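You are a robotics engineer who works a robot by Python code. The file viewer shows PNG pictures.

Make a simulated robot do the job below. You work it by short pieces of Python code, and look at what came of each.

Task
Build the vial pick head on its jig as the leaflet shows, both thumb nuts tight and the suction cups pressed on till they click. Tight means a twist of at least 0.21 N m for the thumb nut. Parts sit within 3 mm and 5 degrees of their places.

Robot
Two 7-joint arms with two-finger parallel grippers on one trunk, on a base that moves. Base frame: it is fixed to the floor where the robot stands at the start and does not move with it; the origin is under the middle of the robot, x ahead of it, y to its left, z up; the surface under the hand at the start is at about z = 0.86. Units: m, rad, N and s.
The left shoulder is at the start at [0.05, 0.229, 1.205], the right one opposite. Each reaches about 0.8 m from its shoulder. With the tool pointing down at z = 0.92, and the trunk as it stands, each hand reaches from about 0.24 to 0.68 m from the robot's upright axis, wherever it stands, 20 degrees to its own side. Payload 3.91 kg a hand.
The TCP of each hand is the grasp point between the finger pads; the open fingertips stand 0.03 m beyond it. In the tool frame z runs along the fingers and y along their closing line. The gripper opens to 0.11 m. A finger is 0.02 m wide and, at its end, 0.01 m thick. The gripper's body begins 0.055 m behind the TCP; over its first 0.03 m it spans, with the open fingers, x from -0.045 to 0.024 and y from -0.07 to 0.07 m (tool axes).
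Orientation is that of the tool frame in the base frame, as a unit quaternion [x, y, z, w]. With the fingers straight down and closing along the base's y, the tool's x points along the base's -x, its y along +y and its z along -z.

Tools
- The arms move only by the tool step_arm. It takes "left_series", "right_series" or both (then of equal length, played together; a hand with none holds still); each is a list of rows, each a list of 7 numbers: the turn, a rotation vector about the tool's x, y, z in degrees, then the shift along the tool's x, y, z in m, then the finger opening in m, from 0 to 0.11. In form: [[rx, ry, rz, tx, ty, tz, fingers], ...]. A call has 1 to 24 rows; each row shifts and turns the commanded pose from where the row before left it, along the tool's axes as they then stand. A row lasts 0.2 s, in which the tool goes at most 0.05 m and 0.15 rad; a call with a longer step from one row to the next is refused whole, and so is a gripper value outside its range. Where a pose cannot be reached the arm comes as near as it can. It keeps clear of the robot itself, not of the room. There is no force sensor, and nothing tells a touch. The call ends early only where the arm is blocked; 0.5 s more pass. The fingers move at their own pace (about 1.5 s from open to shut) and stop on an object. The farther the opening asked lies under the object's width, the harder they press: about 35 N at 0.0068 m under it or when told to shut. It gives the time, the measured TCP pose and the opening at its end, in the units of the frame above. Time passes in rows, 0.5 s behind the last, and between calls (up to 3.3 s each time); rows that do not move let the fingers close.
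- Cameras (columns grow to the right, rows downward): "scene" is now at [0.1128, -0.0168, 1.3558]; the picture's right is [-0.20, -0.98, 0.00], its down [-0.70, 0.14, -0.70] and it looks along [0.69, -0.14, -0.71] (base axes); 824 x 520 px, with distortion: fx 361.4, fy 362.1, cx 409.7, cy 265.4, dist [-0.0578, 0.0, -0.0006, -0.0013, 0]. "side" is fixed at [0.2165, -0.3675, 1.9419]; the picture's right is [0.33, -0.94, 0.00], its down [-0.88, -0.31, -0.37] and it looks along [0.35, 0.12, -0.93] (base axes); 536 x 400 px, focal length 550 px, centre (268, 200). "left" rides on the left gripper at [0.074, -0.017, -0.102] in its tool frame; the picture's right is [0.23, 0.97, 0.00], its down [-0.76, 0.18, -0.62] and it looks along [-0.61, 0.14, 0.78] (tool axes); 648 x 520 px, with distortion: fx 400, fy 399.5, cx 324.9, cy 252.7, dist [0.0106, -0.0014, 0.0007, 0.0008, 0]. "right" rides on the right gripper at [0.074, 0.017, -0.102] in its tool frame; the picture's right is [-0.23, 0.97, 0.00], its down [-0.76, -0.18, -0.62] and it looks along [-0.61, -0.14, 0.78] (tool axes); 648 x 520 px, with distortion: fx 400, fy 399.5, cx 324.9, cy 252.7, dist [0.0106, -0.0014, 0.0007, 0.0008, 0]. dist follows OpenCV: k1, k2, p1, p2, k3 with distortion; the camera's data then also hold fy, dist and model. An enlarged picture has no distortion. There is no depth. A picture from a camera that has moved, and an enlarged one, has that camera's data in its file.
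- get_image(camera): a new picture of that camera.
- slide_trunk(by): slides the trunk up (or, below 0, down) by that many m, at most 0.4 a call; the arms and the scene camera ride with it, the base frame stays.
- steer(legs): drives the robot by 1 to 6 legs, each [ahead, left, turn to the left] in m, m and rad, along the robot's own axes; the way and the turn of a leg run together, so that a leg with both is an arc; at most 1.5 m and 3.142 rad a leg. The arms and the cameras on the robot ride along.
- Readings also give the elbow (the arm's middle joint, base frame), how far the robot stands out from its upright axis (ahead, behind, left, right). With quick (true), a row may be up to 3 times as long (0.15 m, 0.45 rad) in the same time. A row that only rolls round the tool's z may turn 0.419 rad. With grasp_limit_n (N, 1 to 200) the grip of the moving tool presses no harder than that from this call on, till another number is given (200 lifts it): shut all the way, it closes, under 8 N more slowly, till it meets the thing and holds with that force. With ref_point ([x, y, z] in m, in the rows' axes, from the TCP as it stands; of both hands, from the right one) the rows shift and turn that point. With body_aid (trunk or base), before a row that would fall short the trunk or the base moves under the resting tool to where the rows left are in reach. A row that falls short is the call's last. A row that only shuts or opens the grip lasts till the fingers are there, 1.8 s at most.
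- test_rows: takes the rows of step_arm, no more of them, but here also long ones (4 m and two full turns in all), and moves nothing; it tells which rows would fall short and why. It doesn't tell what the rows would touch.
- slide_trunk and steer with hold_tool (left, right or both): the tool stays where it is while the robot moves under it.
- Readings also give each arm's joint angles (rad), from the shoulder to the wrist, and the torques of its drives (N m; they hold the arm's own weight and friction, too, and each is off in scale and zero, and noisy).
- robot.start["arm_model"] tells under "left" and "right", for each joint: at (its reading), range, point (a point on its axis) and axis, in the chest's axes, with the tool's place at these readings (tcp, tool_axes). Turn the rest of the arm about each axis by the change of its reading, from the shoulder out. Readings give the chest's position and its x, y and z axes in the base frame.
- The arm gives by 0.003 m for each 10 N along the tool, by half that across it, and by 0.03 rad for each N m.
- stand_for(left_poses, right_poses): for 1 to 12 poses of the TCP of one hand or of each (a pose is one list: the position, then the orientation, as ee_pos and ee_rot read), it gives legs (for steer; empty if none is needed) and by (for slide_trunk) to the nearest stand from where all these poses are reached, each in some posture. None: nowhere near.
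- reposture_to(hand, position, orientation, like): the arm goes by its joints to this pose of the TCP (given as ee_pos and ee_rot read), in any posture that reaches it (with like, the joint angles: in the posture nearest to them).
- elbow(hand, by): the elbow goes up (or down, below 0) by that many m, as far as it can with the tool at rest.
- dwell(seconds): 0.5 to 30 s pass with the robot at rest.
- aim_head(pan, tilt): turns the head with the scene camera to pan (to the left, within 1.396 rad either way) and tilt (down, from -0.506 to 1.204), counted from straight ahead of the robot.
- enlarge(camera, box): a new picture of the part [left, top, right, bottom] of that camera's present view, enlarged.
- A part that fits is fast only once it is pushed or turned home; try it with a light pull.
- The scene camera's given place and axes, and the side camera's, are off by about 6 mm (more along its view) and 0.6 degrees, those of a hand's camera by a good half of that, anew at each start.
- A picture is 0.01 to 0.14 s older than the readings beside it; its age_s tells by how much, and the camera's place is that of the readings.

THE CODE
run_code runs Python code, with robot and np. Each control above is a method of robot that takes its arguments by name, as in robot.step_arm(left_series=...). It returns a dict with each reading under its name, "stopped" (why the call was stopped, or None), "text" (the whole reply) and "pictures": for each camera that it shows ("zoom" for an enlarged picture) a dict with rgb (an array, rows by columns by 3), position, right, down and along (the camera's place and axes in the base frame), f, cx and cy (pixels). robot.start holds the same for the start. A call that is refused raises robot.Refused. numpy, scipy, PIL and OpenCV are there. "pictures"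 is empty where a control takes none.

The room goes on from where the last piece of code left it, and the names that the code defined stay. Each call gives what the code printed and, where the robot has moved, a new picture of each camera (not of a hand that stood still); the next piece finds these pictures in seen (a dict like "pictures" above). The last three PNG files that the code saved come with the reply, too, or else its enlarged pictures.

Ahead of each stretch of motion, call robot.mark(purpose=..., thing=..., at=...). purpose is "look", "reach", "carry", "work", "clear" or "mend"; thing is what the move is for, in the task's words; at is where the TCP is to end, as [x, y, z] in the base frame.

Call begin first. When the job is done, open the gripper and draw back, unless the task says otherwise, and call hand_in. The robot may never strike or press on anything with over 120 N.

Request:
begin()

```text
The code runs in /workdir/runs/start0.
time: 0.0
left_ee_pos: [0.4667, 0.1153, 1.1326]
left_ee_rot: [-0.001, 1.0, -0.001, -0.001]
left_finger_gap: 0.11
left_joint angles: [1.855, 0.541, -1.585, 1.63, -1.318, 1.688, -2.039]
left_joint torques: [13.2, 0.61, 5.86, -0.47, 0.06, -0.09, -0.05]
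left_elbow: [0.3155, 0.3722, 1.2819]
right_ee_pos: [0.3968, -0.2604, 1.1973]
right_ee_rot: [0.0, 1.0, 0.0, 0.001]
right_finger_gap: 0.11
right_joint angles: [-0.361, 2.41, 0.586, 1.874, -0.812, 1.41, -2.498]
right_joint torques: [8.84, 5.14, 3.69, -4.13, -0.16, 0.04, -0.04]
right_elbow: [0.1512, -0.4292, 1.422]
trunk travel left (down, up): [-0.425, 0.078]
robot x, y, heading: [-0.0016, 0.0028, 0.001]
stands out: [0.512, 0.295, 0.432, 0.502]
chest position: [0.0009, -0.0002, 1.2052]
chest axes: [[1.0, 0.0, 0.0], [0.0, 1.0, 0.0], [0.0, 0.0, 1.0]]
head pan, tilt: [-0.199, 0.791]
at 0 s; pictures: scene, right, left, side
```

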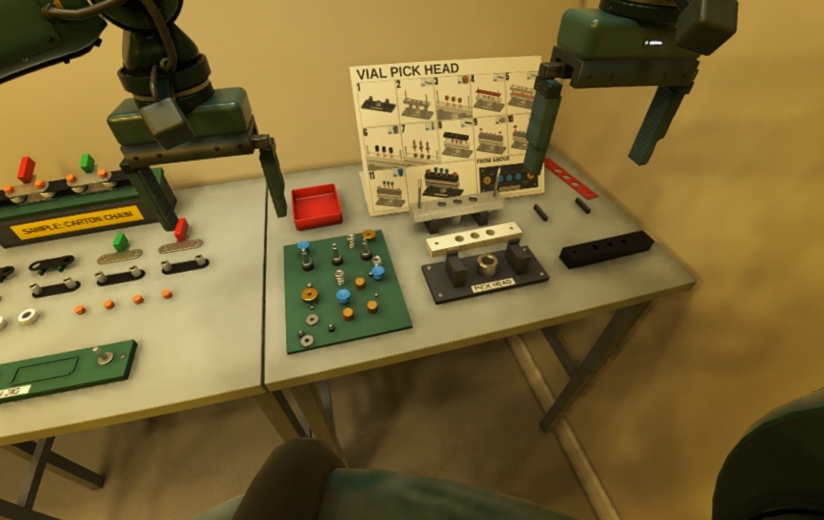

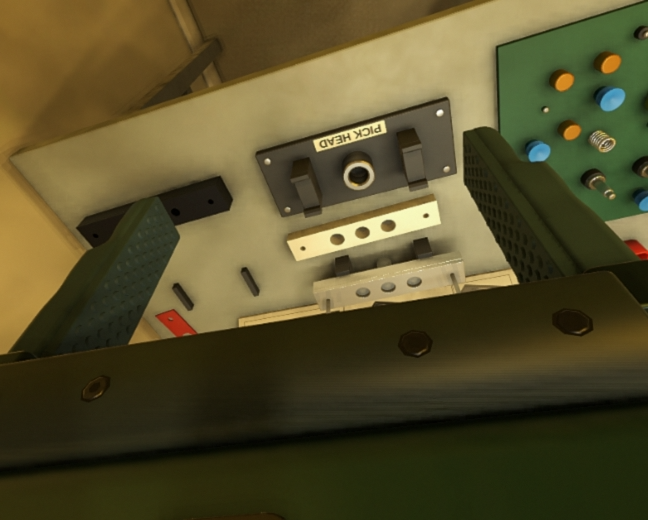

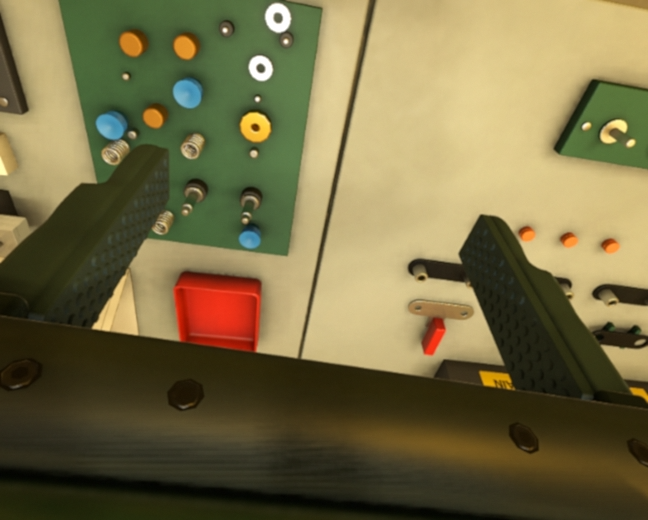

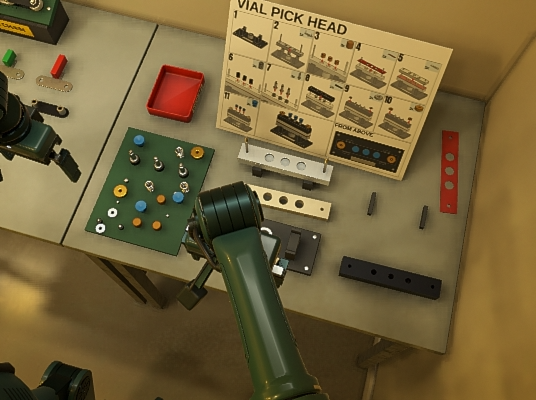

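```python
from PIL import Image
import cv2
def save(rgb,name): Image.fromarray(np.asarray(rgb).astype(np.uint8)).save(name)
r=robot.enlarge(camera="scene",box=[345,50,555,220]); print(r['text']); save(r['pictures']['zoom']['rgb'],'a.png')
r=robot.enlarge(camera="side",box=[210,0,460,190]); save(r['pictures']['zoom']['rgb'],'b.png')
print(r['pictures']['zoom']['rgb'].shape, {k:v for k,v in r['pictures']['zoom'].items() if k!='rgb'})
print(robot.start['arm_model'])
```

```text
2.93 times; it has an f, cx and cy of its own
(400, 536, 3) {'position': array([ 0.2165, -0.3675,  1.9419]), 'right': array([ 0.3307, -0.9437,  0.    ]), 'down': array([-0.8777, -0.3076, -0.3675]), 'along': array([ 0.3468,  0.1215, -0.93  ]), 'f': 1156.8, 'cx': 126.9, 'cy': 421.1, 'age_s': 0.117}
{'left': {'at': [1.85563, 0.54158, -1.58493, 1.62979, -1.31842, 1.68756, -2.03907], 'range': [[-1.15192, 2.96706], [-0.40143, 2.56563], [-2.56563, 2.56563], [0.03491, 2.51327], [-2.86234, 2.86234], [-2.00713, 2.00713], [-3.00197, 3.00197]], 'point': [[0.05, 0.1646, 0.0], [0.05, 0.229, 0.0], [0.1265, 0.2769, 0.0224], [0.3149, 0.3716, 0.0772], [0.3751, 0.2959, 0.0934], [0.4667, 0.1152, 0.1172], [0.4667, 0.1152, 0.0622]], 'axis': [[0.0, -1.0, 0.0], [-0.2809, 0.0, 0.9597], [-0.8224, -0.5154, -0.2407], [0.2739, 0.0122, -0.9617], [-0.4492, 0.8857, -0.1167], [0.8918, 0.4523, 0.0001], [-0.0002, 0.0001, 1.0]], 'slides': [False, False, False, False, False, False, False], 'tcp': [0.4667, 0.1152, -0.0728], 'tool_axes': [[-1.0, -0.0011, -0.0002], [-0.0011, 1.0, -0.0001], [0.0002, -0.0001, -1.0]]}, 'right': {'at': [-0.36093, 2.41082, 0.58608, 1.87361, -0.81071, 1.4111, -2.49844], 'range': [[-1.15192, 2.96706], [-0.40143, 2.56563], [-2.56563, 2.56563], [0.03491, 2.51327], [-2.86234, 2.86234], [-2.00713, 2.00713], [-3.00197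, 3.00197]], 'point': [[0.05, -0.1646, 0.0], [0.05, -0.229, 0.0], [0.0745, -0.2911, 0.0648], [0.1497, -0.4277, 0.217], [0.236, -0.3811, 0.2153], [0.3972, -0.2603, 0.1829], [0.3972, -0.2603, 0.1279]], 'axis': [[0.0, -1.0, 0.0], [-0.9356, 0.0, 0.3532], [0.263, -0.6674, 0.6967], [-0.3211, 0.6204, 0.7155], [0.79, 0.5922, -0.159], [-0.5998, 0.8001, 0.0], [0.0001, 0.0, -1.0]], 'slides': [False, False, False, False, False, False, False], 'tcp': [0.3972, -0.2603, -0.0071], 'tool_axes': [[-1.0, 0.0, -0.0001], [0.0, 1.0, 0.0], [0.0001, 0.0, -1.0]]}}
at 0 s; pictures: a.png, b.png
```

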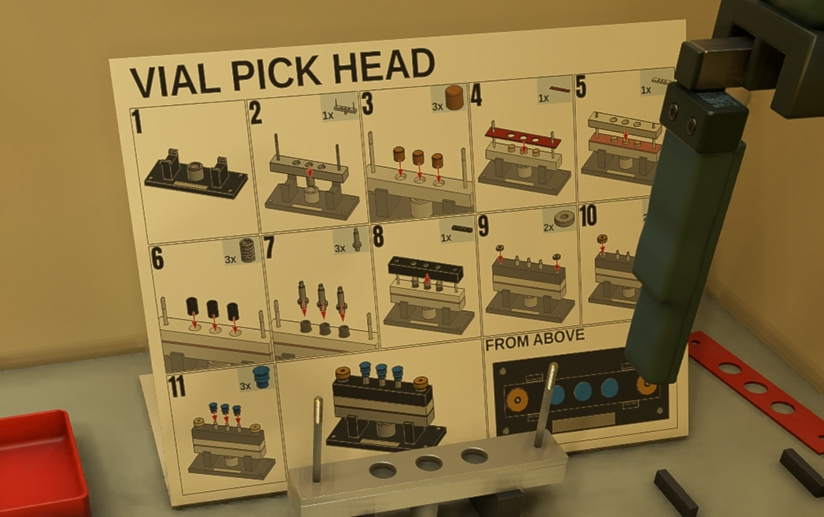

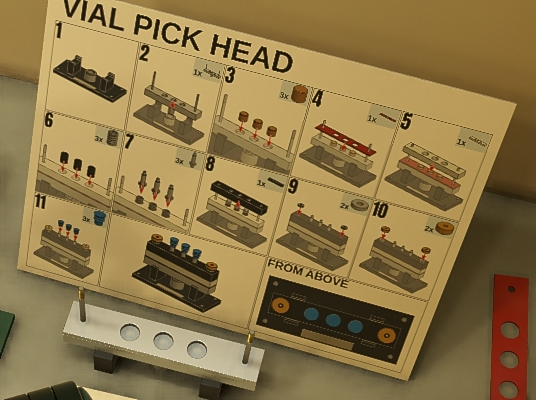

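```python
def zoom(cam,box,name=None):
    r=robot.enlarge(camera=cam,box=[int(b) for b in box]); p=r['pictures']['zoom']
    if name: save(p['rgb'],name)
    return p
zoom('scene',[350,75,450,135],'a.png');zoom('scene',[430,68,535,132],'b.png');zoom('scene',[355,118,460,180],'c.png')
```

```text
at 0 s; pictures: a.png, b.png, c.png
```

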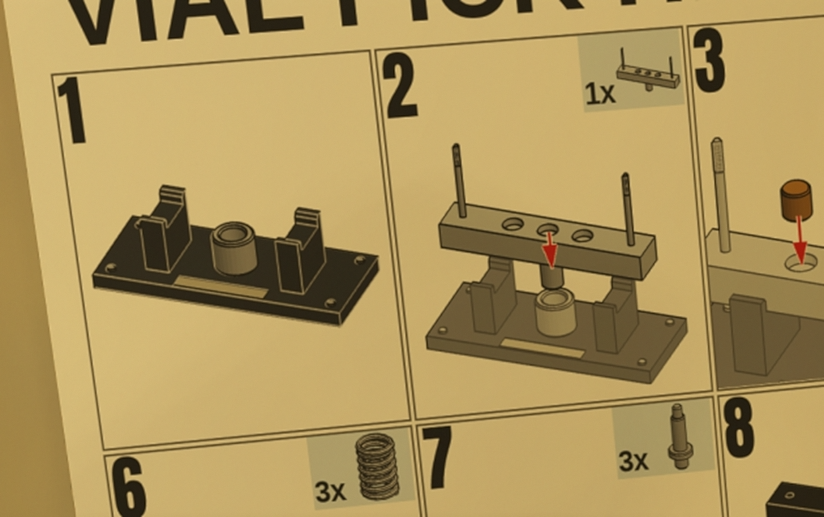

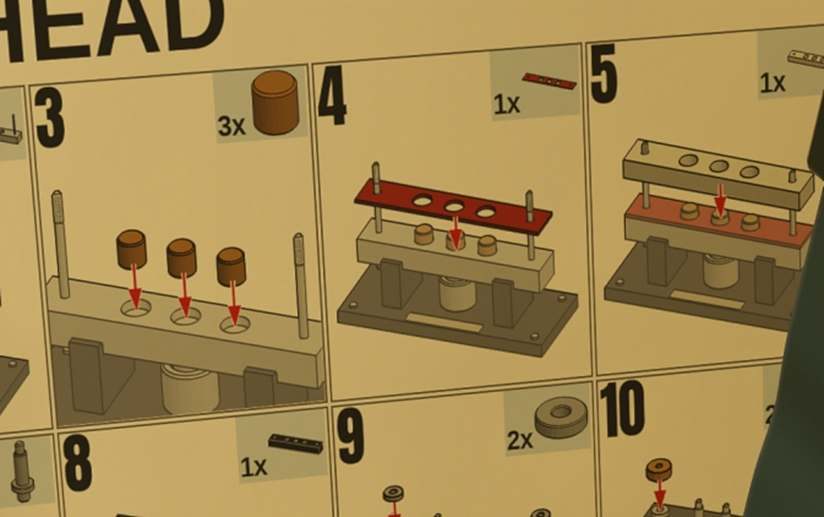

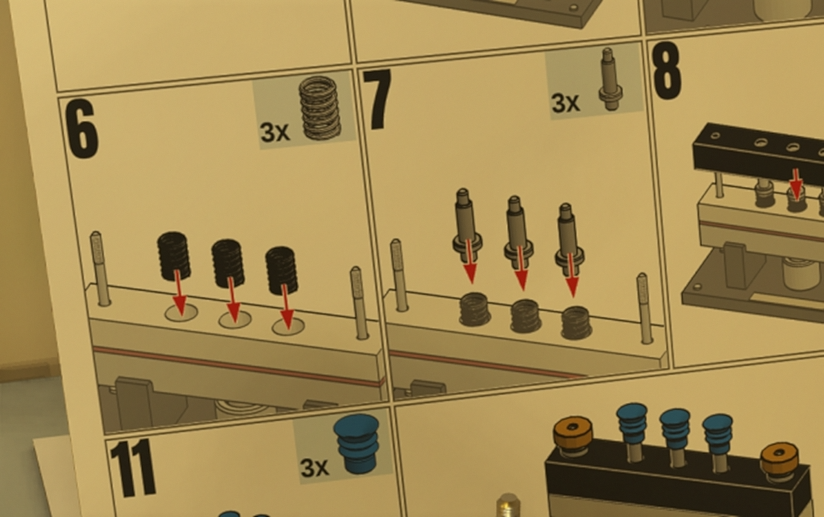

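```python
zoom('scene',[435,112,540,177],'a.png');zoom('scene',[365,155,480,220],'b.png');zoom('side',[345,30,445,145],'c.png')
```

```text
at 0 s; pictures: a.png, b.png, c.png
```

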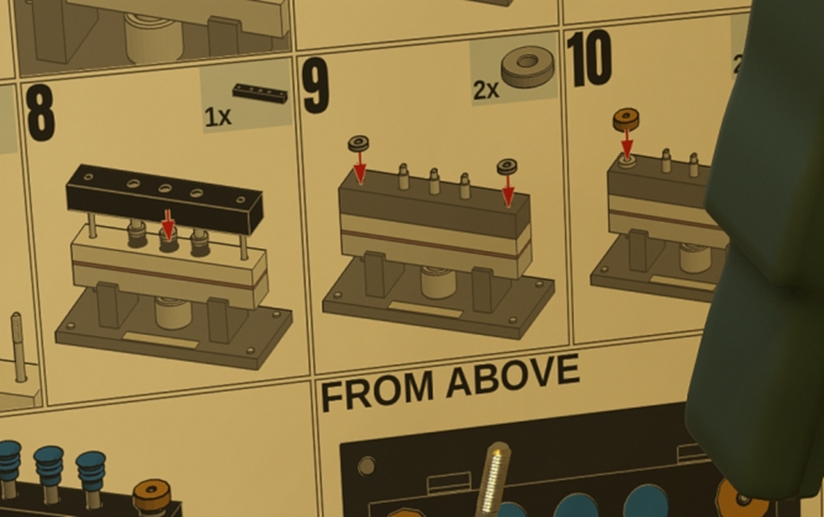

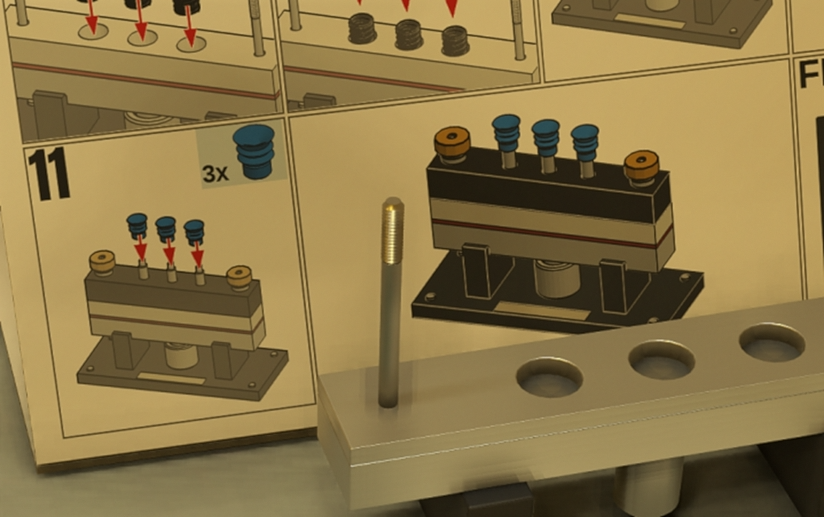

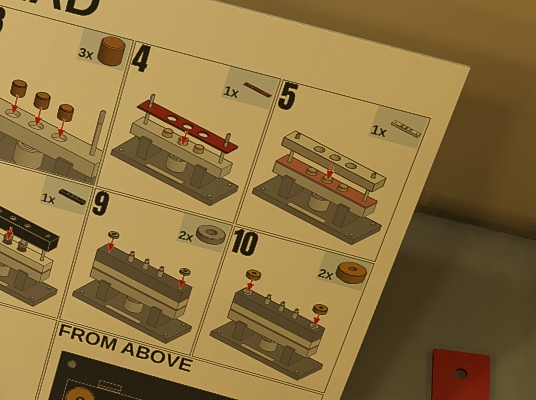

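```python
zoom('scene',[270,220,420,360],'a.png');zoom('scene',[400,170,560,310],'b.png');zoom('scene',[520,140,690,280],'c.png')
```

```text
at 0 s; pictures: a.png, b.png, c.png
```

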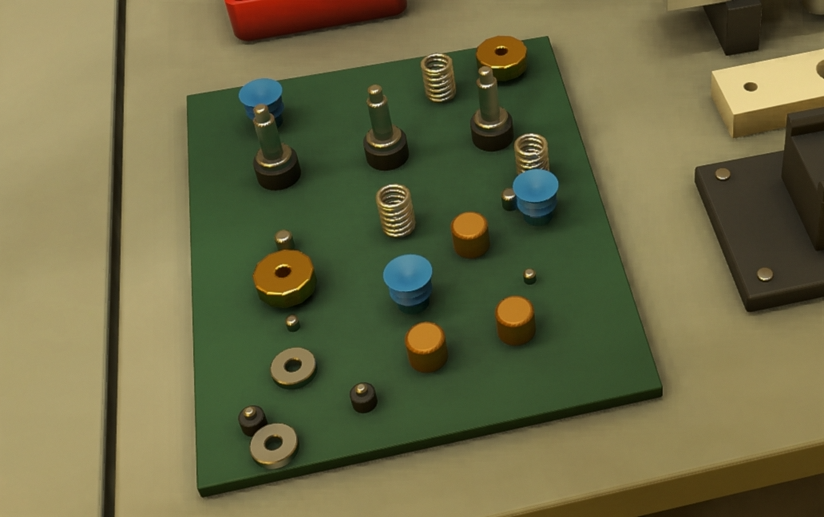

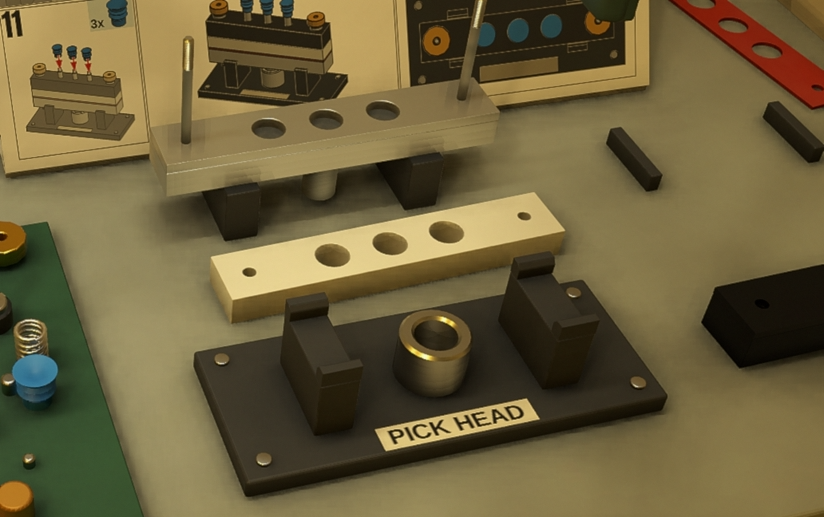

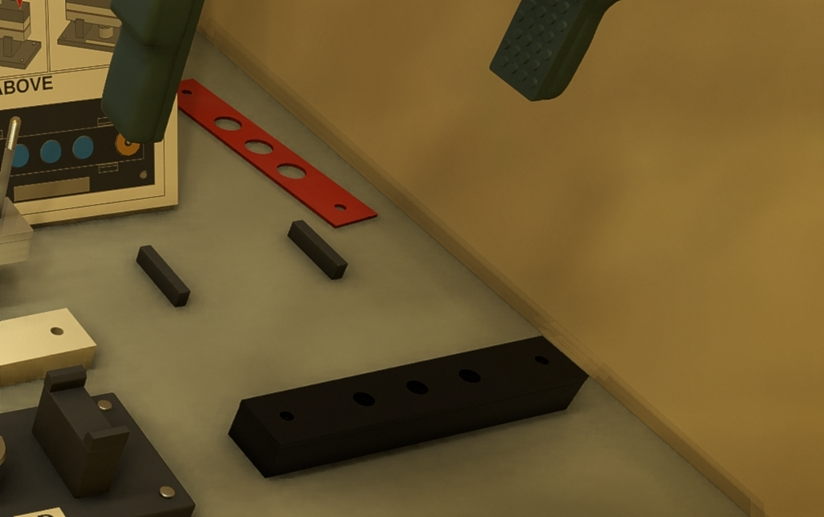

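```python
zoom('scene',[290,222,390,290],'a.png');zoom('scene',[285,280,385,352],'b.png');zoom('side',[80,120,220,260],'c.png')
```

```text
at 0 s; pictures: a.png, b.png, c.png
```

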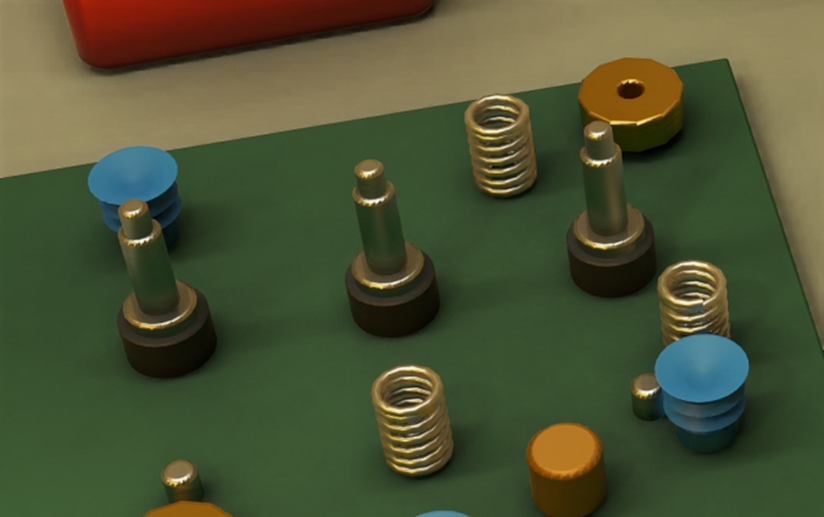

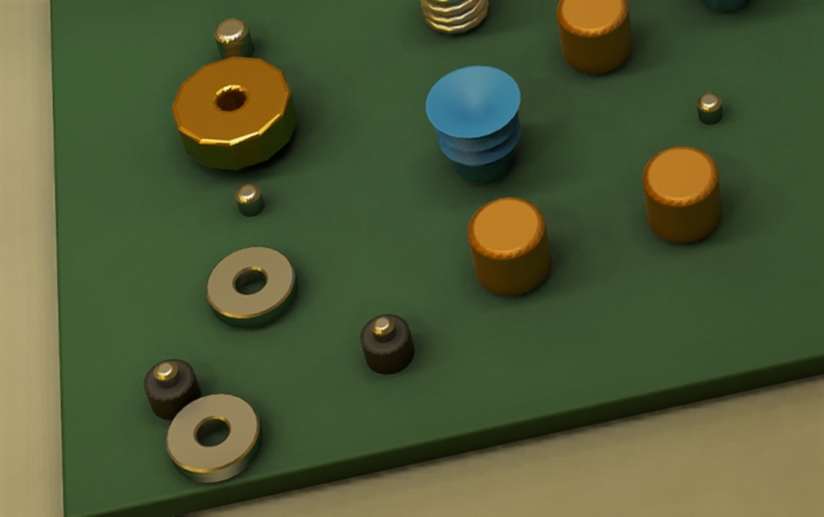

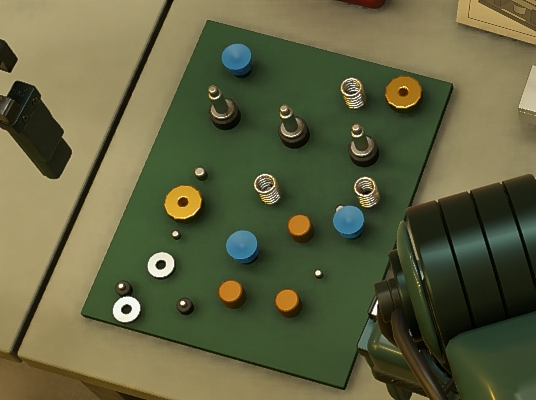

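```python
zoom('left',[70,0,330,260],'a.png');zoom('right',[240,80,480,320],'b.png');zoom('side',[320,120,480,310],'c.png')
```

```text
at 0 s; pictures: a.png, b.png, c.png
```

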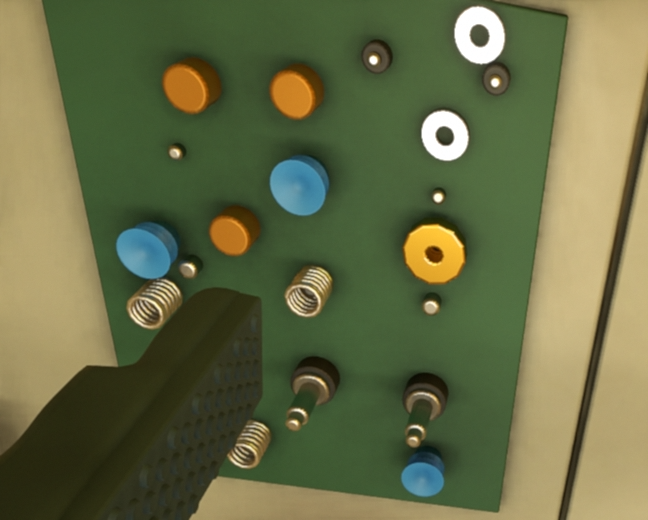

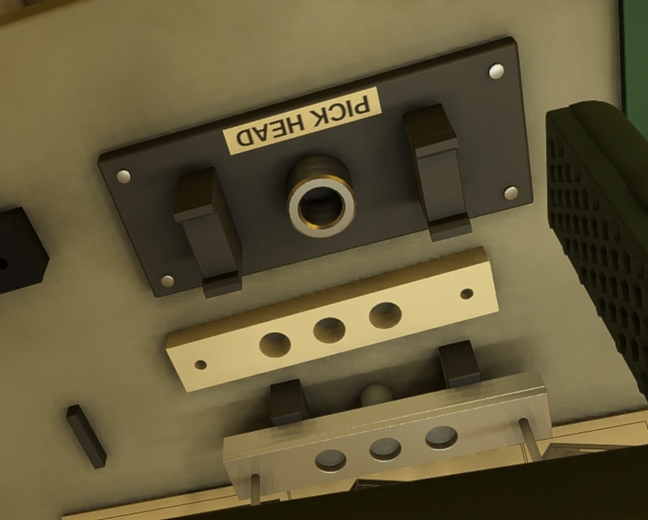

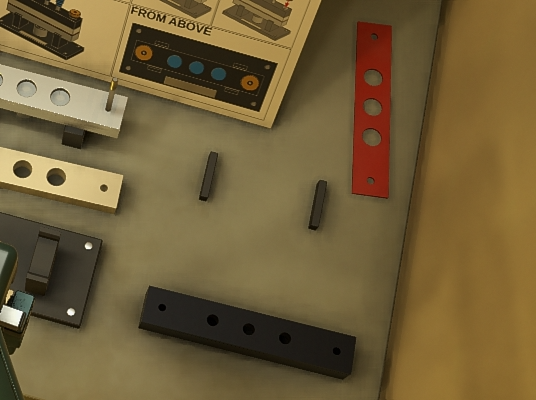

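```python
from scipy.spatial.transform import Rotation as Rot
from scipy.optimize import least_squares
np.set_printoptions(precision=4,suppress=True,linewidth=160)
print(robot.start.keys())
for c,p in robot.start['pictures'].items(): print(c,{k:v for k,v in p.items() if k!='rgb'})
def camR(p): 
    R=np.array([p['right'],p['down'],p['along']],float).T
    u,s,vt=np.linalg.svd(R); return u@vt
def ray(p,uv):
    u,v=uv
    if p.get('dist') is not None:
        K=np.array([[p['f'],0,p['cx']],[0,p.get('fy',p['f']),p['cy']],[0,0,1]])
        x,y=cv2.undistortPoints(np.array([[[u,v]]],float),K,np.array(p['dist'],float))[0,0]
    else: x,y=(u-p['cx'])/p['f'],(v-p['cy'])/p['f']
    d=camR(p)@np.array([x,y,1.]); return np.array(p['position'],float),d/np.linalg.norm(d)
def onz(p,uv,z):
    o,d=ray(p,uv); return o+d*(z-o[2])/d[2]
def proj(p,X):
    X=np.atleast_2d(X); c=(X-np.array(p['position']))@camR(p)
    if p.get('dist') is not None:
        K=np.array([[p['f'],0,p['cx']],[0,p.get('fy',p['f']),p['cy']],[0,0,1]])
        return cv2.projectPoints(c,np.zeros(3),np.zeros(3),K,np.array(p['dist'],float))[0][:,0]
    return np.stack([p['f']*c[:,0]/c[:,2]+p['cx'],p['f']*c[:,1]/c[:,2]+p['cy']],1)
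def tri(obs):
    A=np.zeros((3,3));b=np.zeros(3);rs=[]
    for p,uv in obs:
        o,d=ray(p,uv);M=np.eye(3)-np.outer(d,d);A+=M;b+=M@o;rs.append((o,M))
    X=np.linalg.solve(A,b); return X,[round(1000*np.linalg.norm(M@(X-o)),1) for o,M in rs]
Z={}
Z['sc_mat']=zoom('scene',[270,220,420,360]);Z['sc_jig']=zoom('scene',[400,170,560,310]);Z['sc_r']=zoom('scene',[520,140,690,280])
Z['sd_mat']=zoom('side',[80,120,220,260]);Z['l_mat']=zoom('left',[70,0,330,260]);Z['r_jig']=zoom('right',[240,80,480,320]);Z['sd_r']=zoom('side',[320,120,480,310])
T=lambda **k: tri([(Z[a],b) for a,b in k.items()])
print('washer1',T(sc_mat=(293,365),sd_mat=(161,264),l_mat=(444,135)))
print('washer2',T(sc_mat=(274,442),sd_mat=(126,309),l_mat=(479,35)))
print('nut1',T(sc_mat=(283,271),sd_mat=(183,202),l_mat=(434,254)))
print('nut2',T(sc_mat=(501,51),sd_mat=(403,92)))
print('filt1',T(sc_mat=(425,336),sd_mat=(231,292),l_mat=(294,93)))
print('filt2',T(sc_mat=(515,309),sd_mat=(287,301),l_mat=(187,87)))
print('filt3',T(sc_mat=(469,224),sd_mat=(299,226),l_mat=(231,233)))
print('stem1',T(sc_mat=(261,109),sd_mat=(214,90),l_mat=(414,439)))
print('stem2',T(sc_mat=(375,90),sd_mat=(285,109),l_mat=(294,423)))
print('matc',T(sc_mat=(187,96),sd_mat=(208,20),l_mat=(499,511)))
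print('matc',T(sc_mat=(199,489),sd_mat=(82,314),l_mat=(567,15)))
print('bush',T(sc_jig=(435,333),r_jig=(321,207)))
print('jig screws',T(sc_jig=(222,358),r_jig=(511,193)),T(sc_jig=(264,459),r_jig=(496,71)))
print('jig screws',T(sc_jig=(574,292),r_jig=(167,281),sd_r=(88,245)),T(sc_jig=(638,382),r_jig=(124,177),sd_r=(71,312)))
print('spacer',T(sc_jig=(249,272),r_jig=(467,294)),T(sc_jig=(524,216),r_jig=(200,365),sd_r=(104,188)))
print('manif holes',T(sc_jig=(268,128),r_jig=(441,437)),T(sc_jig=(382,110),r_jig=(330,461),sd_r=(60,97)))
print('gasket',T(sc_r=(186,92),sd_r=(374,37)),T(sc_r=(340,207),sd_r=(370,181)))
print('top',T(sc_r=(286,415),sd_r=(162,307)),T(sc_r=(541,360),sd_r=(337,351)))
```

```text
dict_keys(['stopped', 'text', 'time', 'left_ee_pos', 'left_ee_rot', 'left_finger_gap', 'left_joint angles', 'left_joint torques', 'left_elbow', 'right_ee_pos', 'right_ee_rot', 'right_finger_gap', 'right_joint angles', 'right_joint torques', 'right_elbow', 'trunk travel left (down, up)', 'robot x, y, heading', 'stands out', 'chest position', 'chest axes', 'head pan, tilt', 'pictures', 'arm_model'])
scene {'position': array([ 0.1128, -0.0168,  1.3558]), 'right': array([-0.1971, -0.9804,  0.    ]), 'down': array([-0.6967,  0.1401, -0.7036]), 'along': array([ 0.6898, -0.1387, -0.7106]), 'f': 361.4, 'cx': 409.7, 'cy': 265.4, 'fy': 362.1, 'dist': array([-0.0578,  0.    , -0.0006, -0.0013,  0.    ]), 'model': 'radial', 'age_s': 0.037}
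right {'position': array([ 0.3241, -0.2417,  1.2999]), 'right': array([0.2264, 0.9741, 0.0001]), 'down': array([ 0.7613, -0.177 ,  0.6238]), 'along': array([ 0.6077, -0.1411, -0.7816]), 'f': 400.0, 'cx': 324.9, 'cy': 252.7, 'fy': 399.5, 'dist': array([ 0.0106, -0.0014,  0.0007,  0.0008,  0.    ]), 'model': 'radial', 'age_s': 0.025}
left {'position': array([0.3942, 0.0978, 1.2347]), 'right': array([-0.2274,  0.9738, -0.0007]), 'down': array([0.761 , 0.178 , 0.6238]), 'along': array([ 0.6076,  0.1414, -0.7816]), 'f': 400.0, 'cx': 324.9, 'cy': 252.7, 'fy': 399.5, 'dist': array([ 0.0106, -0.0014,  0.0007,  0.0008,  0.    ]), 'model': 'radial', 'age_s': 0.04}
side {'position': array([ 0.2165, -0.3675,  1.9419]), 'right': array([ 0.3307, -0.9437,  0.    ]), 'down': array([-0.8777, -0.3076, -0.3675]), 'along': array([ 0.3468,  0.1215, -0.93  ]), 'f': 549.5, 'cx': 268.0, 'cy': 200.0, 'age_s': 0.117}
washer1 (array([0.486 , 0.0667, 0.8795]), [np.float64(2.9), np.float64(5.2), np.float64(5.4)])
washer2 (array([0.4472, 0.0753, 0.8787]), [np.float64(2.7), np.float64(5.5), np.float64(5.4)])
nut1 (array([0.5323, 0.0688, 0.8904]), [np.float64(2.8), np.float64(5.7), np.float64(5.5)])
nut2 (array([ 0.6643, -0.048 ,  0.8904]), [np.float64(3.8), np.float64(3.8)])
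filt1 (array([0.4817, 0.0078, 0.8889]), [np.float64(3.1), np.float64(6.4), np.float64(5.0)])
filt2 (array([ 0.4888, -0.0327,  0.8892]), [np.float64(2.8), np.float64(6.5), np.float64(5.1)])
filt3 (array([ 0.5433, -0.0178,  0.8907]), [np.float64(2.8), np.float64(6.3), np.float64(5.0)])
stem1 (array([0.6089, 0.0725, 0.9233]), [np.float64(2.9), np.float64(5.5), np.float64(4.9)])
stem2 (array([0.6127, 0.0181, 0.9226]), [np.float64(2.8), np.float64(5.8), np.float64(5.2)])
matc (array([0.6784, 0.1209, 0.8792]), [np.float64(2.9), np.float64(5.2), np.float64(4.8)])
matc (array([0.4346, 0.107 , 0.8713]), [np.float64(3.0), np.float64(5.3), np.float64(4.7)])
bush (array([ 0.5439, -0.251 ,  0.8929]), [np.float64(3.5), np.float64(3.5)])
jig screws (array([ 0.5726, -0.1489,  0.867 ]), [np.float64(3.0), np.float64(3.0)]) (array([ 0.5029, -0.1532,  0.8664]), [np.float64(3.1), np.float64(3.1)])
jig screws (array([ 0.5725, -0.3434,  0.88  ]), [np.float64(4.8), np.float64(3.9), np.float64(3.4)]) (array([ 0.5055, -0.3479,  0.8785]), [np.float64(4.8), np.float64(3.8), np.float64(4.5)])
spacer (array([ 0.6317, -0.178 ,  0.8699]), [np.float64(2.7), np.float64(2.7)]) (array([ 0.6324, -0.34  ,  0.8839]), [np.float64(5.4), np.float64(3.9), np.float64(3.9)])
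manif holes (array([ 0.7082, -0.2067,  0.9076]), [np.float64(3.0), np.float64(3.0)]) (array([ 0.6937, -0.2726,  0.922 ]), [np.float64(5.9), np.float64(4.4), np.float64(3.8)])
gasket (array([ 0.8922, -0.5534,  0.8697]), [np.float64(5.0), np.float64(5.0)]) (array([ 0.7329, -0.5851,  0.8686]), [np.float64(4.7), np.float64(4.7)])
top (array([ 0.5339, -0.4251,  0.8905]), [np.float64(4.1), np.float64(4.1)]) (array([ 0.5479, -0.5892,  0.8892]), [np.float64(4.3), np.float64(4.3)])
at 0 s; pictures: 023_zoom.png, 024_zoom.png, 025_zoom.png
```

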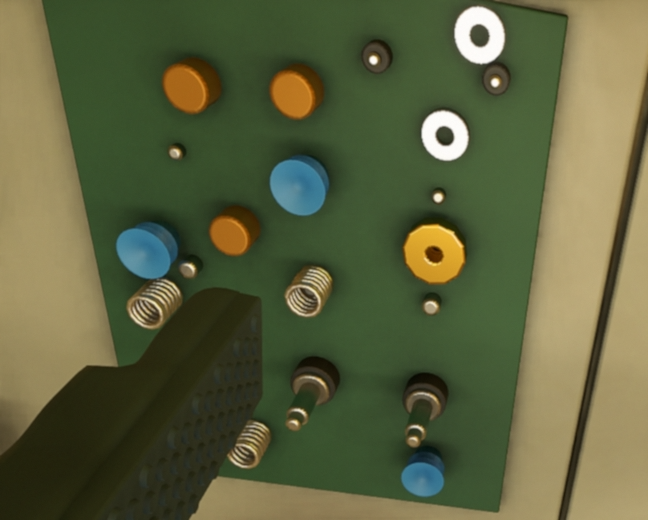

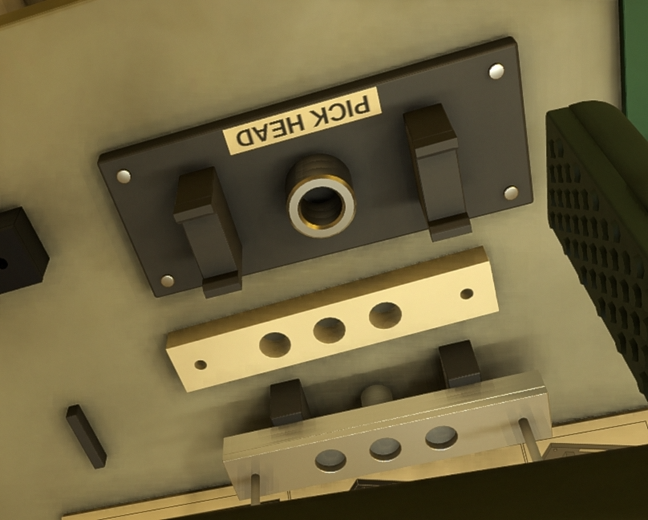

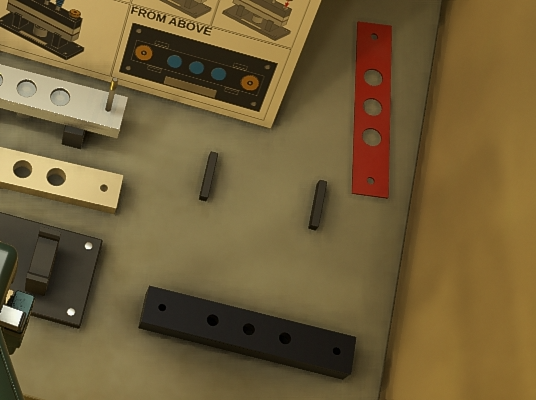

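```python
S=robot.start
for h in ['left','right']:
    p=np.array(S[h+'_ee_pos']);R=Rot.from_quat(S[h+'_ee_rot']).as_matrix();c=S['pictures'][h]
    print(h,S[h+'_ee_pos'],S[h+'_ee_rot'],R.T@(c['position']-p)); print(R.T@camR(c))
r=robot.get_image(camera='right'); print(r['text']); print(r.keys()); print({k:v for k,v in r['pictures']['right'].items() if k!='rgb'})
p=zoom('right',[400,100,540,260],'a.png');print({k:v for k,v in p.items() if k!='rgb'})
p=zoom('right',[60,170,200,330],'b.png')
p=zoom('side',[0,200,300,400],'c.png')
import os;print(os.listdir('.'))
```

```text
left [0.4667, 0.1153, 1.1326] [-0.001, 1.0, -0.001, -0.001] [ 0.0727 -0.0176 -0.1019]
[[ 0.2254 -0.7601 -0.6094]
 [ 0.9743  0.1753  0.1417]
 [-0.0009 -0.6257  0.7801]]
right [0.3968, -0.2604, 1.1973] [0.0, 1.0, 0.0, 0.001] [ 0.0725  0.0187 -0.1027]
[[-0.2264 -0.7625 -0.6061]
 [ 0.974  -0.177  -0.1411]
 [ 0.0003 -0.6223  0.7828]]
taken
dict_keys(['stopped', 'text', 'taken', 'pictures'])
{'position': array([ 0.3241, -0.2417,  1.2999]), 'right': array([0.2264, 0.9741, 0.0001]), 'down': array([ 0.7613, -0.177 ,  0.6238]), 'along': array([ 0.6077, -0.1411, -0.7816]), 'f': 400.0, 'cx': 324.9, 'cy': 252.7, 'fy': 399.5, 'dist': array([ 0.0106, -0.0014,  0.0007,  0.0008,  0.    ]), 'model': 'radial', 'age_s': 0.025}
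{'position': array([ 0.3241, -0.2417,  1.2999]), 'right': array([0.2264, 0.9741, 0.0001]), 'down': array([ 0.7613, -0.177 ,  0.6238]), 'along': array([ 0.6077, -0.1411, -0.7816]), 'f': 1299.7, 'cx': -145.7, 'cy': 495.9, 'age_s': 0.025}
['now.json', '.link', '.new', 'a.png', '.mark', 'c.png', '.shown', 'printed.txt', 'pics', 'b.png']
at 0 s; pictures: a.png, b.png, c.png
```

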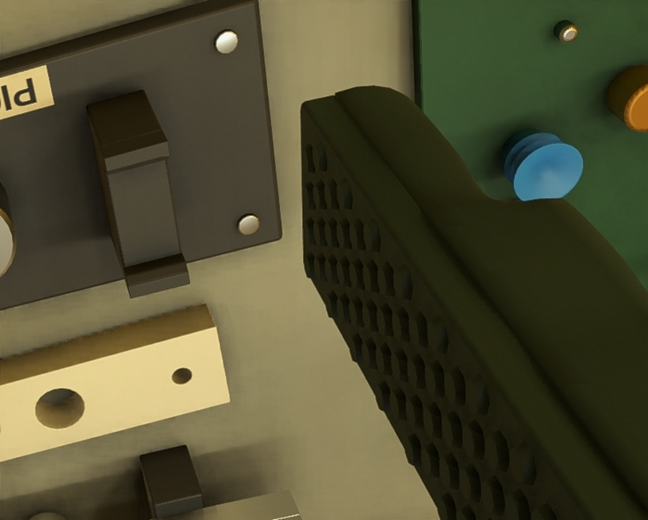

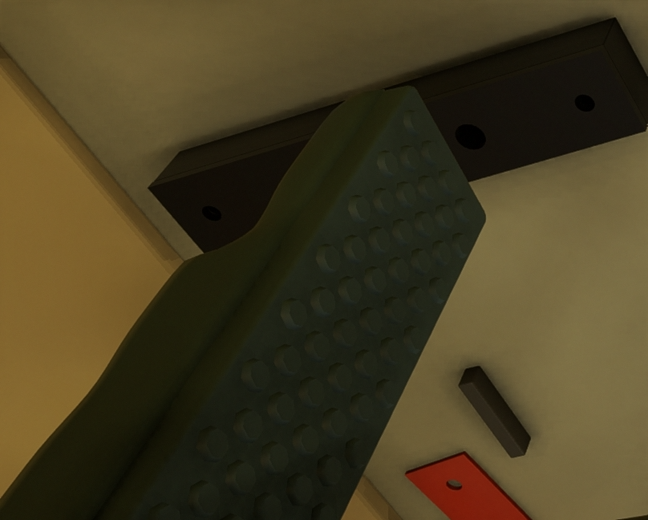

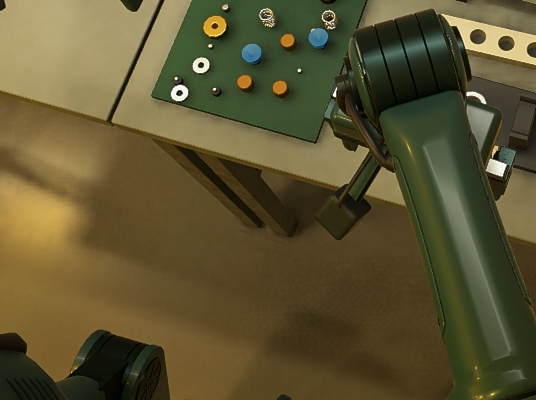

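```python
from PIL import ImageDraw
def draw(p,pts,name,col=(255,0,255),r=3,gain=1.0,lines=None):
    im=Image.fromarray(np.clip(255*(p['rgb']/255.)**(1/gain),0,255).astype(np.uint8));d=ImageDraw.Draw(im)
    if pts is not None and len(pts):
        for u,v in proj(p,np.array(pts)): d.line([u-r,v,u+r,v],fill=col);d.line([u,v-r,u,v+r],fill=col)
    for L in (lines or []):
        d.line([tuple(x) for x in proj(p,np.array(L))],fill=(0,255,255))
    im.save(name); return im
def toolpose(r,h): return np.array(r[h+'_ee_pos'],float),Rot.from_quat(r[h+'_ee_rot']).as_matrix()
p0,R0=toolpose(S,'right')
tips=[p0+R0@np.array([x,y,0.03]) for x in(-.01,.01) for y in(-.055,.055)]
Z['r_f1']=zoom('right',[430,110,530,200]);Z['r_f2']=zoom('right',[110,180,210,260])
a=draw(Z['r_f1'],tips,'a.png',gain=1.8);b=draw(Z['r_f2'],tips,'b.png',gain=1.8)
p0,R0=toolpose(S,'left')
tips=[p0+R0@np.array([x,y,0.03]) for x in(-.01,.01) for y in(-.055,.055)]
Z['l_f1']=zoom('left',[110,130,210,220]);Z['l_f2']=zoom('left',[430,200,530,280])
a=draw(Z['l_f1'],tips,'c.png',gain=1.8);b=draw(Z['l_f2'],tips,'d.png',gain=1.8)
def hcat(ims,name):
    W=sum(i.width for i in ims);H=max(i.height for i in ims);o=Image.new('RGB',(W,H));x=0
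    for i in ims:o.paste(i,(x,0));x+=i.width
    o.save(name)
hcat([a,b],'c.png');os.remove('d.png')
```

```text
at 0 s; pictures: a.png, b.png, c.png
```

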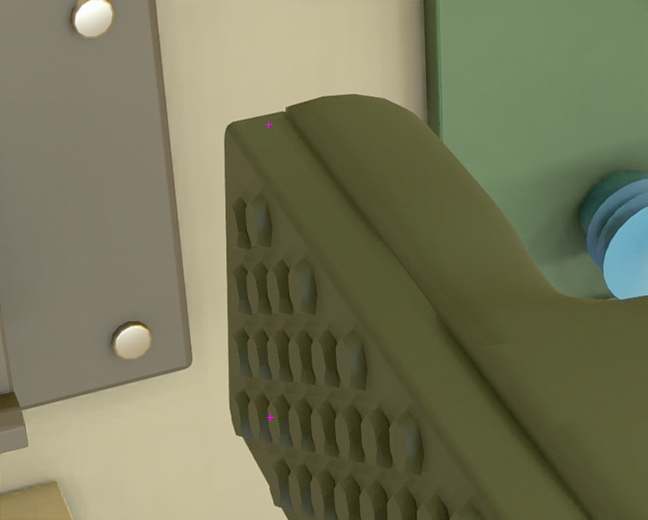

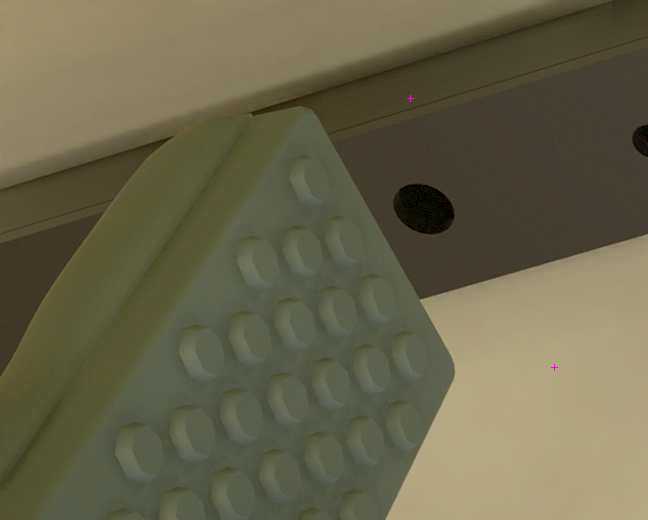

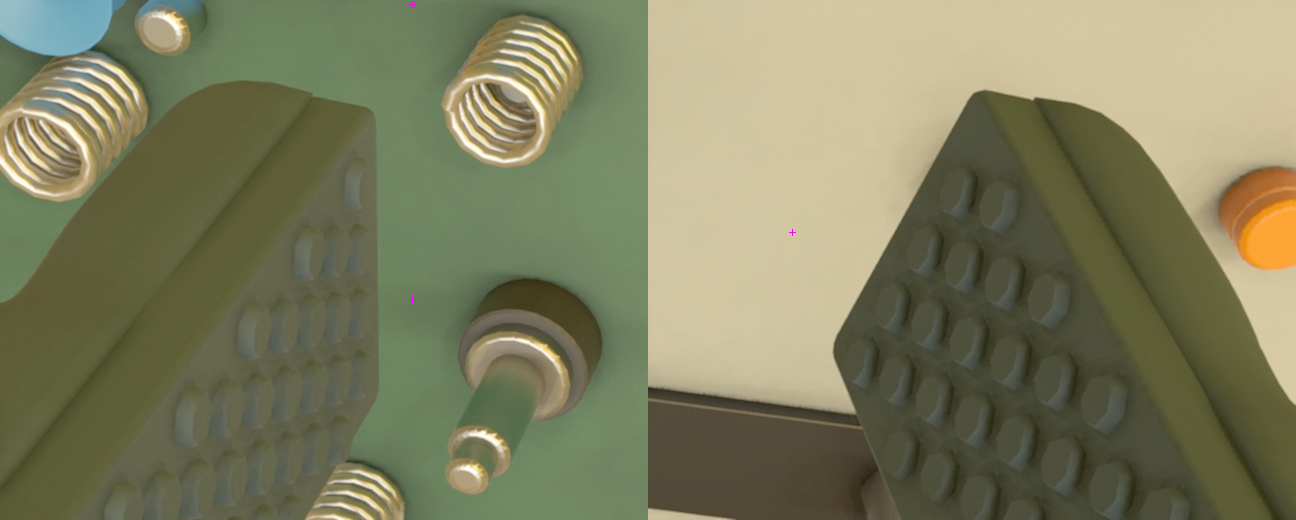

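```python
OBS={
'washer1':dict(sc_mat=(293,365),sd_mat=(161,264),l_mat=(444,135)),
'washer2':dict(sc_mat=(274,442),sd_mat=(126,309),l_mat=(479,35)),
'nut1':dict(sc_mat=(283,271),sd_mat=(183,202),l_mat=(434,254)),
'nut2':dict(sc_mat=(501,51),sd_mat=(403,92)),
'filt1':dict(sc_mat=(425,336),sd_mat=(231,292),l_mat=(294,93)),
'filt2':dict(sc_mat=(515,309),sd_mat=(287,301),l_mat=(187,87)),
'filt3':dict(sc_mat=(469,224),sd_mat=(299,226),l_mat=(231,233)),
'stem1':dict(sc_mat=(261,109),sd_mat=(214,90),l_mat=(414,439)),
'stem2':dict(sc_mat=(375,90),sd_mat=(285,109),l_mat=(294,423)),
'stem3':dict(sc_mat=(485,71),sd_mat=(357,129)),
'cup1':dict(sc_mat=(408,272),sd_mat=(241,245),l_mat=(298,186)),
'cup2':dict(sc_mat=(535,185),sd_mat=(348,221),l_mat=(143,251),r_f0=(548,172)),
'cup3':dict(sc_mat=(261,93),sd_mat=(236,58),l_mat=(422,476)),
'spr1':dict(sc_mat=(394,195),sd_mat=(265,184),l_mat=(305,298)),
'spr2':dict(sc_mat=(532,144),sd_mat=(366,186),l_mat=(147,309)),
'spr3':dict(sc_mat=(436,63),sd_mat=(351,87),l_mat=(246,451)),
'peg':dict(sc_mat=(530,272),sd_mat=(318,273),l_mat=(175,152),r_f0=(569,33)),
'matA':dict(sc_mat=(187,96),sd_mat=(208,20),l_mat=(499,511)),
'matB':dict(sc_mat=(199,489),sd_mat=(82,314),l_mat=(567,15)),
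'matC':dict(sc_mat=(548,37),sd_mat=(452,84)),
'matD':dict(sc_mat=(662,387),sd_mat=(345,387)),
'bush':dict(sc_jig=(435,333),r_jig=(321,207)),
'js1':dict(sc_jig=(222,358),r_jig=(511,193)),
'js2':dict(sc_jig=(264,459),r_jig=(496,71)),
'js3':dict(sc_jig=(574,292),r_jig=(167,281),sd_r=(88,245)),
'js4':dict(sc_jig=(638,382),r_jig=(124,177),sd_r=(71,312)),
'spL':dict(sc_jig=(249,272),r_jig=(467,294)),
'spR':dict(sc_jig=(524,216),r_jig=(200,365),sd_r=(104,188)),
'sp1':dict(sc_jig=(332,255),r_jig=(385,315)),
'sp2':dict(sc_jig=(389,243),r_jig=(329,330),sd_r=(22,169)),
'sp3':dict(sc_jig=(446,232),r_jig=(275,344),sd_r=(56,177)),
'm1':dict(sc_jig=(268,128),r_jig=(441,437)),
'm2':dict(sc_jig=(326,119),r_jig=(385,449),sd_r=(26,89)),
'm3':dict(sc_jig=(382,110),r_jig=(330,461),sd_r=(60,97)),
'gF':dict(sc_r=(186,92),sd_r=(374,37)),
'gN':dict(sc_r=(340,207),sd_r=(370,181),r_f00=(454,484)),
'tL':dict(sc_r=(286,415),sd_r=(162,307),r_f00=(584,103)),
't1':dict(sc_r=(363,399),sd_r=(213,320),r_f00=(470,137)),
'tR':dict(sc_r=(541,360),sd_r=(337,351),r_f00=(211,213)),
}
Z['r_f0']=zoom('right',[400,100,540,260]);Z['r_f00']=zoom('right',[60,170,200,330])
cn={'sc':0,'sd':1,'l':2,'r':3}
def corr(p,e):
    q=dict(p);R=camR(p);q['position']=np.array(p['position'])+R@e[:3];R2=R@Rot.from_rotvec(e[3:]).as_matrix()
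    q['right'],q['down'],q['along']=R2.T;return q
names=list(OBS);X0=np.array([tri([(Z[a],b) for a,b in OBS[n].items()])[0] for n in names])
same=[['washer1','washer2'],['nut1','nut2'],['filt1','filt2','filt3'],['stem1','stem2','stem3'],['cup1','cup2','cup3'],['spr1','spr2','spr3'],['matA','matB','matC','matD'],['js1','js2','js3','js4'],['spL','spR','sp1','sp2','sp3'],['m1','m2','m3'],['gF','gN'],['tL','t1','tR']]
FT=[('right','r_f1',(1,1),(225,122)),('right','r_f1',(-1,1),(230,436)),('right','r_f2',(1,-1),(312,103)),('right','r_f2',(-1,-1),(458,372)),
    ('left','l_f1',(1,-1),(376,108)),('left','l_f1',(-1,-1),(379,400)),('left','l_f2',(1,1),(978-648,88)),('left','l_f2',(-1,1),(831-648,352))]
def res(x):
    E=x[:24].reshape(4,6);fg=x[24:27];X=x[27:].reshape(-1,3);o=[]
    C={k:corr(p,E[cn[k.split('_')[0]]]) for k,p in Z.items()}
    for i,n in enumerate(names):
        for k,uv in OBS[n].items(): o+=list((proj(C[k],X[i])[0]-uv)/0.8)
    for g in same:
        z=np.array([X[names.index(n),2] for n in g]);o+=list((z-z.mean())/0.0002)
    for h,k,s,uv in FT:
        p0,R0=toolpose(S,h);o+=list((proj(C[k],p0+R0@(fg*np.array([s[0],s[1],1])))[0]-uv)/12)
    o+=list((fg-[.01,.056,.03])/[.001,.001,.001])
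    for i in range(4):
        s=1 if i<2 else .55;o+=list(E[i]/(s*np.array([.004,.004,.006,.007,.007,.007])))
    return np.array(o)
sol=least_squares(res,np.r_[np.zeros(24),.01,.056,.03,X0.ravel()],x_scale=1e-3)
E0=sol.x[:24].reshape(4,6);print(E0,sol.x[24:27],np.sqrt(np.mean(sol.fun**2)))
W={n:x for n,x in zip(names,sol.x[27:].reshape(-1,3))}
for n in names:print(n,W[n])
cov=np.linalg.inv(sol.jac.T@sol.jac);print(np.sqrt(np.diag(cov))[:33])
sc=corr(S['pictures']['scene'],E0[0]);sd=corr(S['pictures']['side'],E0[1])
zt=W['gN'][2]-0.002
print('table',[onz(sc,uv,zt) for uv in[(694,282),(265,384),(0,437),(556,148)]],[onz(sd,uv,zt) for uv in [(487,100),(445,352)]])
print('skirt',[onz(sc,uv,0) for uv in[(510,340),(590,520)]],[onz(sc,uv,0.08) for uv in[(522,337),(622,520)]])
print('legs',[onz(sc,uv,0) for uv in[(545,430),(100,487)]],[onz(sd,uv,0) for uv in[(160,308),(365,368)]])
print('leaflet',[tri([(sc,a),(sd,b)]) for a,b in [((349,67),(236,-3)),((543,56),(453,49)),((369,216),(217,128)),((545,194),(402,180))]])
zoom('scene',[440,250,760,520],'a.png');zoom('scene',[200,330,480,520],'b.png');zoom('side',[330,0,536,400],'c.png')
```

```text
[[ 0.0052  0.0011  0.0042 -0.0008  0.0005 -0.0024]
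 [-0.0013 -0.0016  0.0031  0.0033  0.0035 -0.0046]
 [ 0.0004 -0.0059  0.0007  0.0022 -0.0033 -0.0014]
 [ 0.0046  0.0003  0.      0.002  -0.0024 -0.0024]] [0.0101 0.0566 0.0291] 0.5194493316929524
washer1 [0.4865 0.0636 0.8755]
washer2 [0.4475 0.072  0.8755]
nut1 [0.5341 0.0662 0.8844]
nut2 [ 0.6702 -0.0506  0.8844]
filt1 [0.4821 0.0049 0.8859]
filt2 [ 0.4894 -0.0357  0.8859]
filt3 [ 0.5446 -0.0208  0.8859]
stem1 [0.6125 0.0704 0.9156]
stem2 [0.6159 0.0153 0.9156]
stem3 [ 0.6188 -0.0394  0.9156]
cup1 [0.5148 0.0092 0.8931]
cup2 [ 0.5576 -0.0551  0.8931]
cup3 [0.6507 0.0752 0.8931]
spr1 [0.5644 0.0128 0.8924]
spr2 [ 0.5865 -0.0568  0.8924]
spr3 [ 0.657  -0.015   0.8923]
peg [ 0.5185 -0.0457  0.8762]
matA [0.6841 0.1197 0.8689]
matB [0.4345 0.1035 0.869 ]
matC [ 0.6956 -0.079   0.8689]
matD [ 0.4477 -0.0947  0.8689]
bush [ 0.5367 -0.2493  0.9012]
js1 [ 0.5645 -0.1498  0.8757]
js2 [ 0.4963 -0.1539  0.8757]
js3 [ 0.5765 -0.3451  0.8757]
js4 [ 0.5087 -0.3491  0.8757]
spL [ 0.6212 -0.178   0.8797]
spR [ 0.637  -0.3414  0.8797]
sp1 [ 0.6256 -0.2258  0.8797]
sp2 [ 0.629  -0.2595  0.8797]
sp3 [ 0.6319 -0.2933  0.8797]
m1 [ 0.6938 -0.2056  0.9181]
m2 [ 0.6956 -0.2396  0.9182]
m3 [ 0.6983 -0.2735  0.9181]
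gF [ 0.8998 -0.5574  0.8652]
gN [ 0.7388 -0.5887  0.8652]
tL [ 0.5383 -0.4288  0.8871]
t1 [ 0.5425 -0.4766  0.887 ]
tR [ 0.5523 -0.5922  0.887 ]
[0.0012 0.0016 0.0015 0.0022 0.002  0.0018 0.003  0.003  0.0026 0.0028 0.0027 0.002  0.0006 0.0008 0.0018 0.0028 0.0029 0.002  0.0005 0.0007 0.0017 0.0023
 0.0023 0.0018 0.0003 0.0007 0.0009 0.0013 0.0007 0.0025 0.0012 0.0007 0.0025]
table [array([ 0.4391, -0.639 ,  0.8632]), array([0.3911, 0.1354, 0.8632]), array([0.3684, 0.5061, 0.8632]), array([ 0.97  , -0.6233,  0.8632])] [array([ 1.0239, -0.6157,  0.8632]), array([ 0.4446, -0.6483,  0.8632])]
skirt [array([ 0.8862, -0.6297,  0.    ]), array([ 0.19  , -0.6297,  0.    ])] [array([ 0.844 , -0.6489,  0.08  ]), array([ 0.1613, -0.6904,  0.08  ])]
legs [array([ 0.491 , -0.6099,  0.    ]), array([0.583 , 0.9613, 0.    ])] [array([0.4378, 0.1053, 0.    ]), array([ 0.4834, -0.6307,  0.    ])]
leaflet [(array([ 0.8954, -0.0617,  1.1246]), [np.float64(6.0), np.float64(6.0)]), (array([ 0.9082, -0.4779,  1.1282]), [np.float64(2.5), np.float64(2.5)]), (array([ 0.7499, -0.0614,  0.8652]), [np.float64(2.1), np.float64(2.1)]), (array([ 0.7639, -0.4838,  0.862 ]), [np.float64(2.0), np.float64(2.0)])]
at 0 s; pictures: a.png, b.png, c.png
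```

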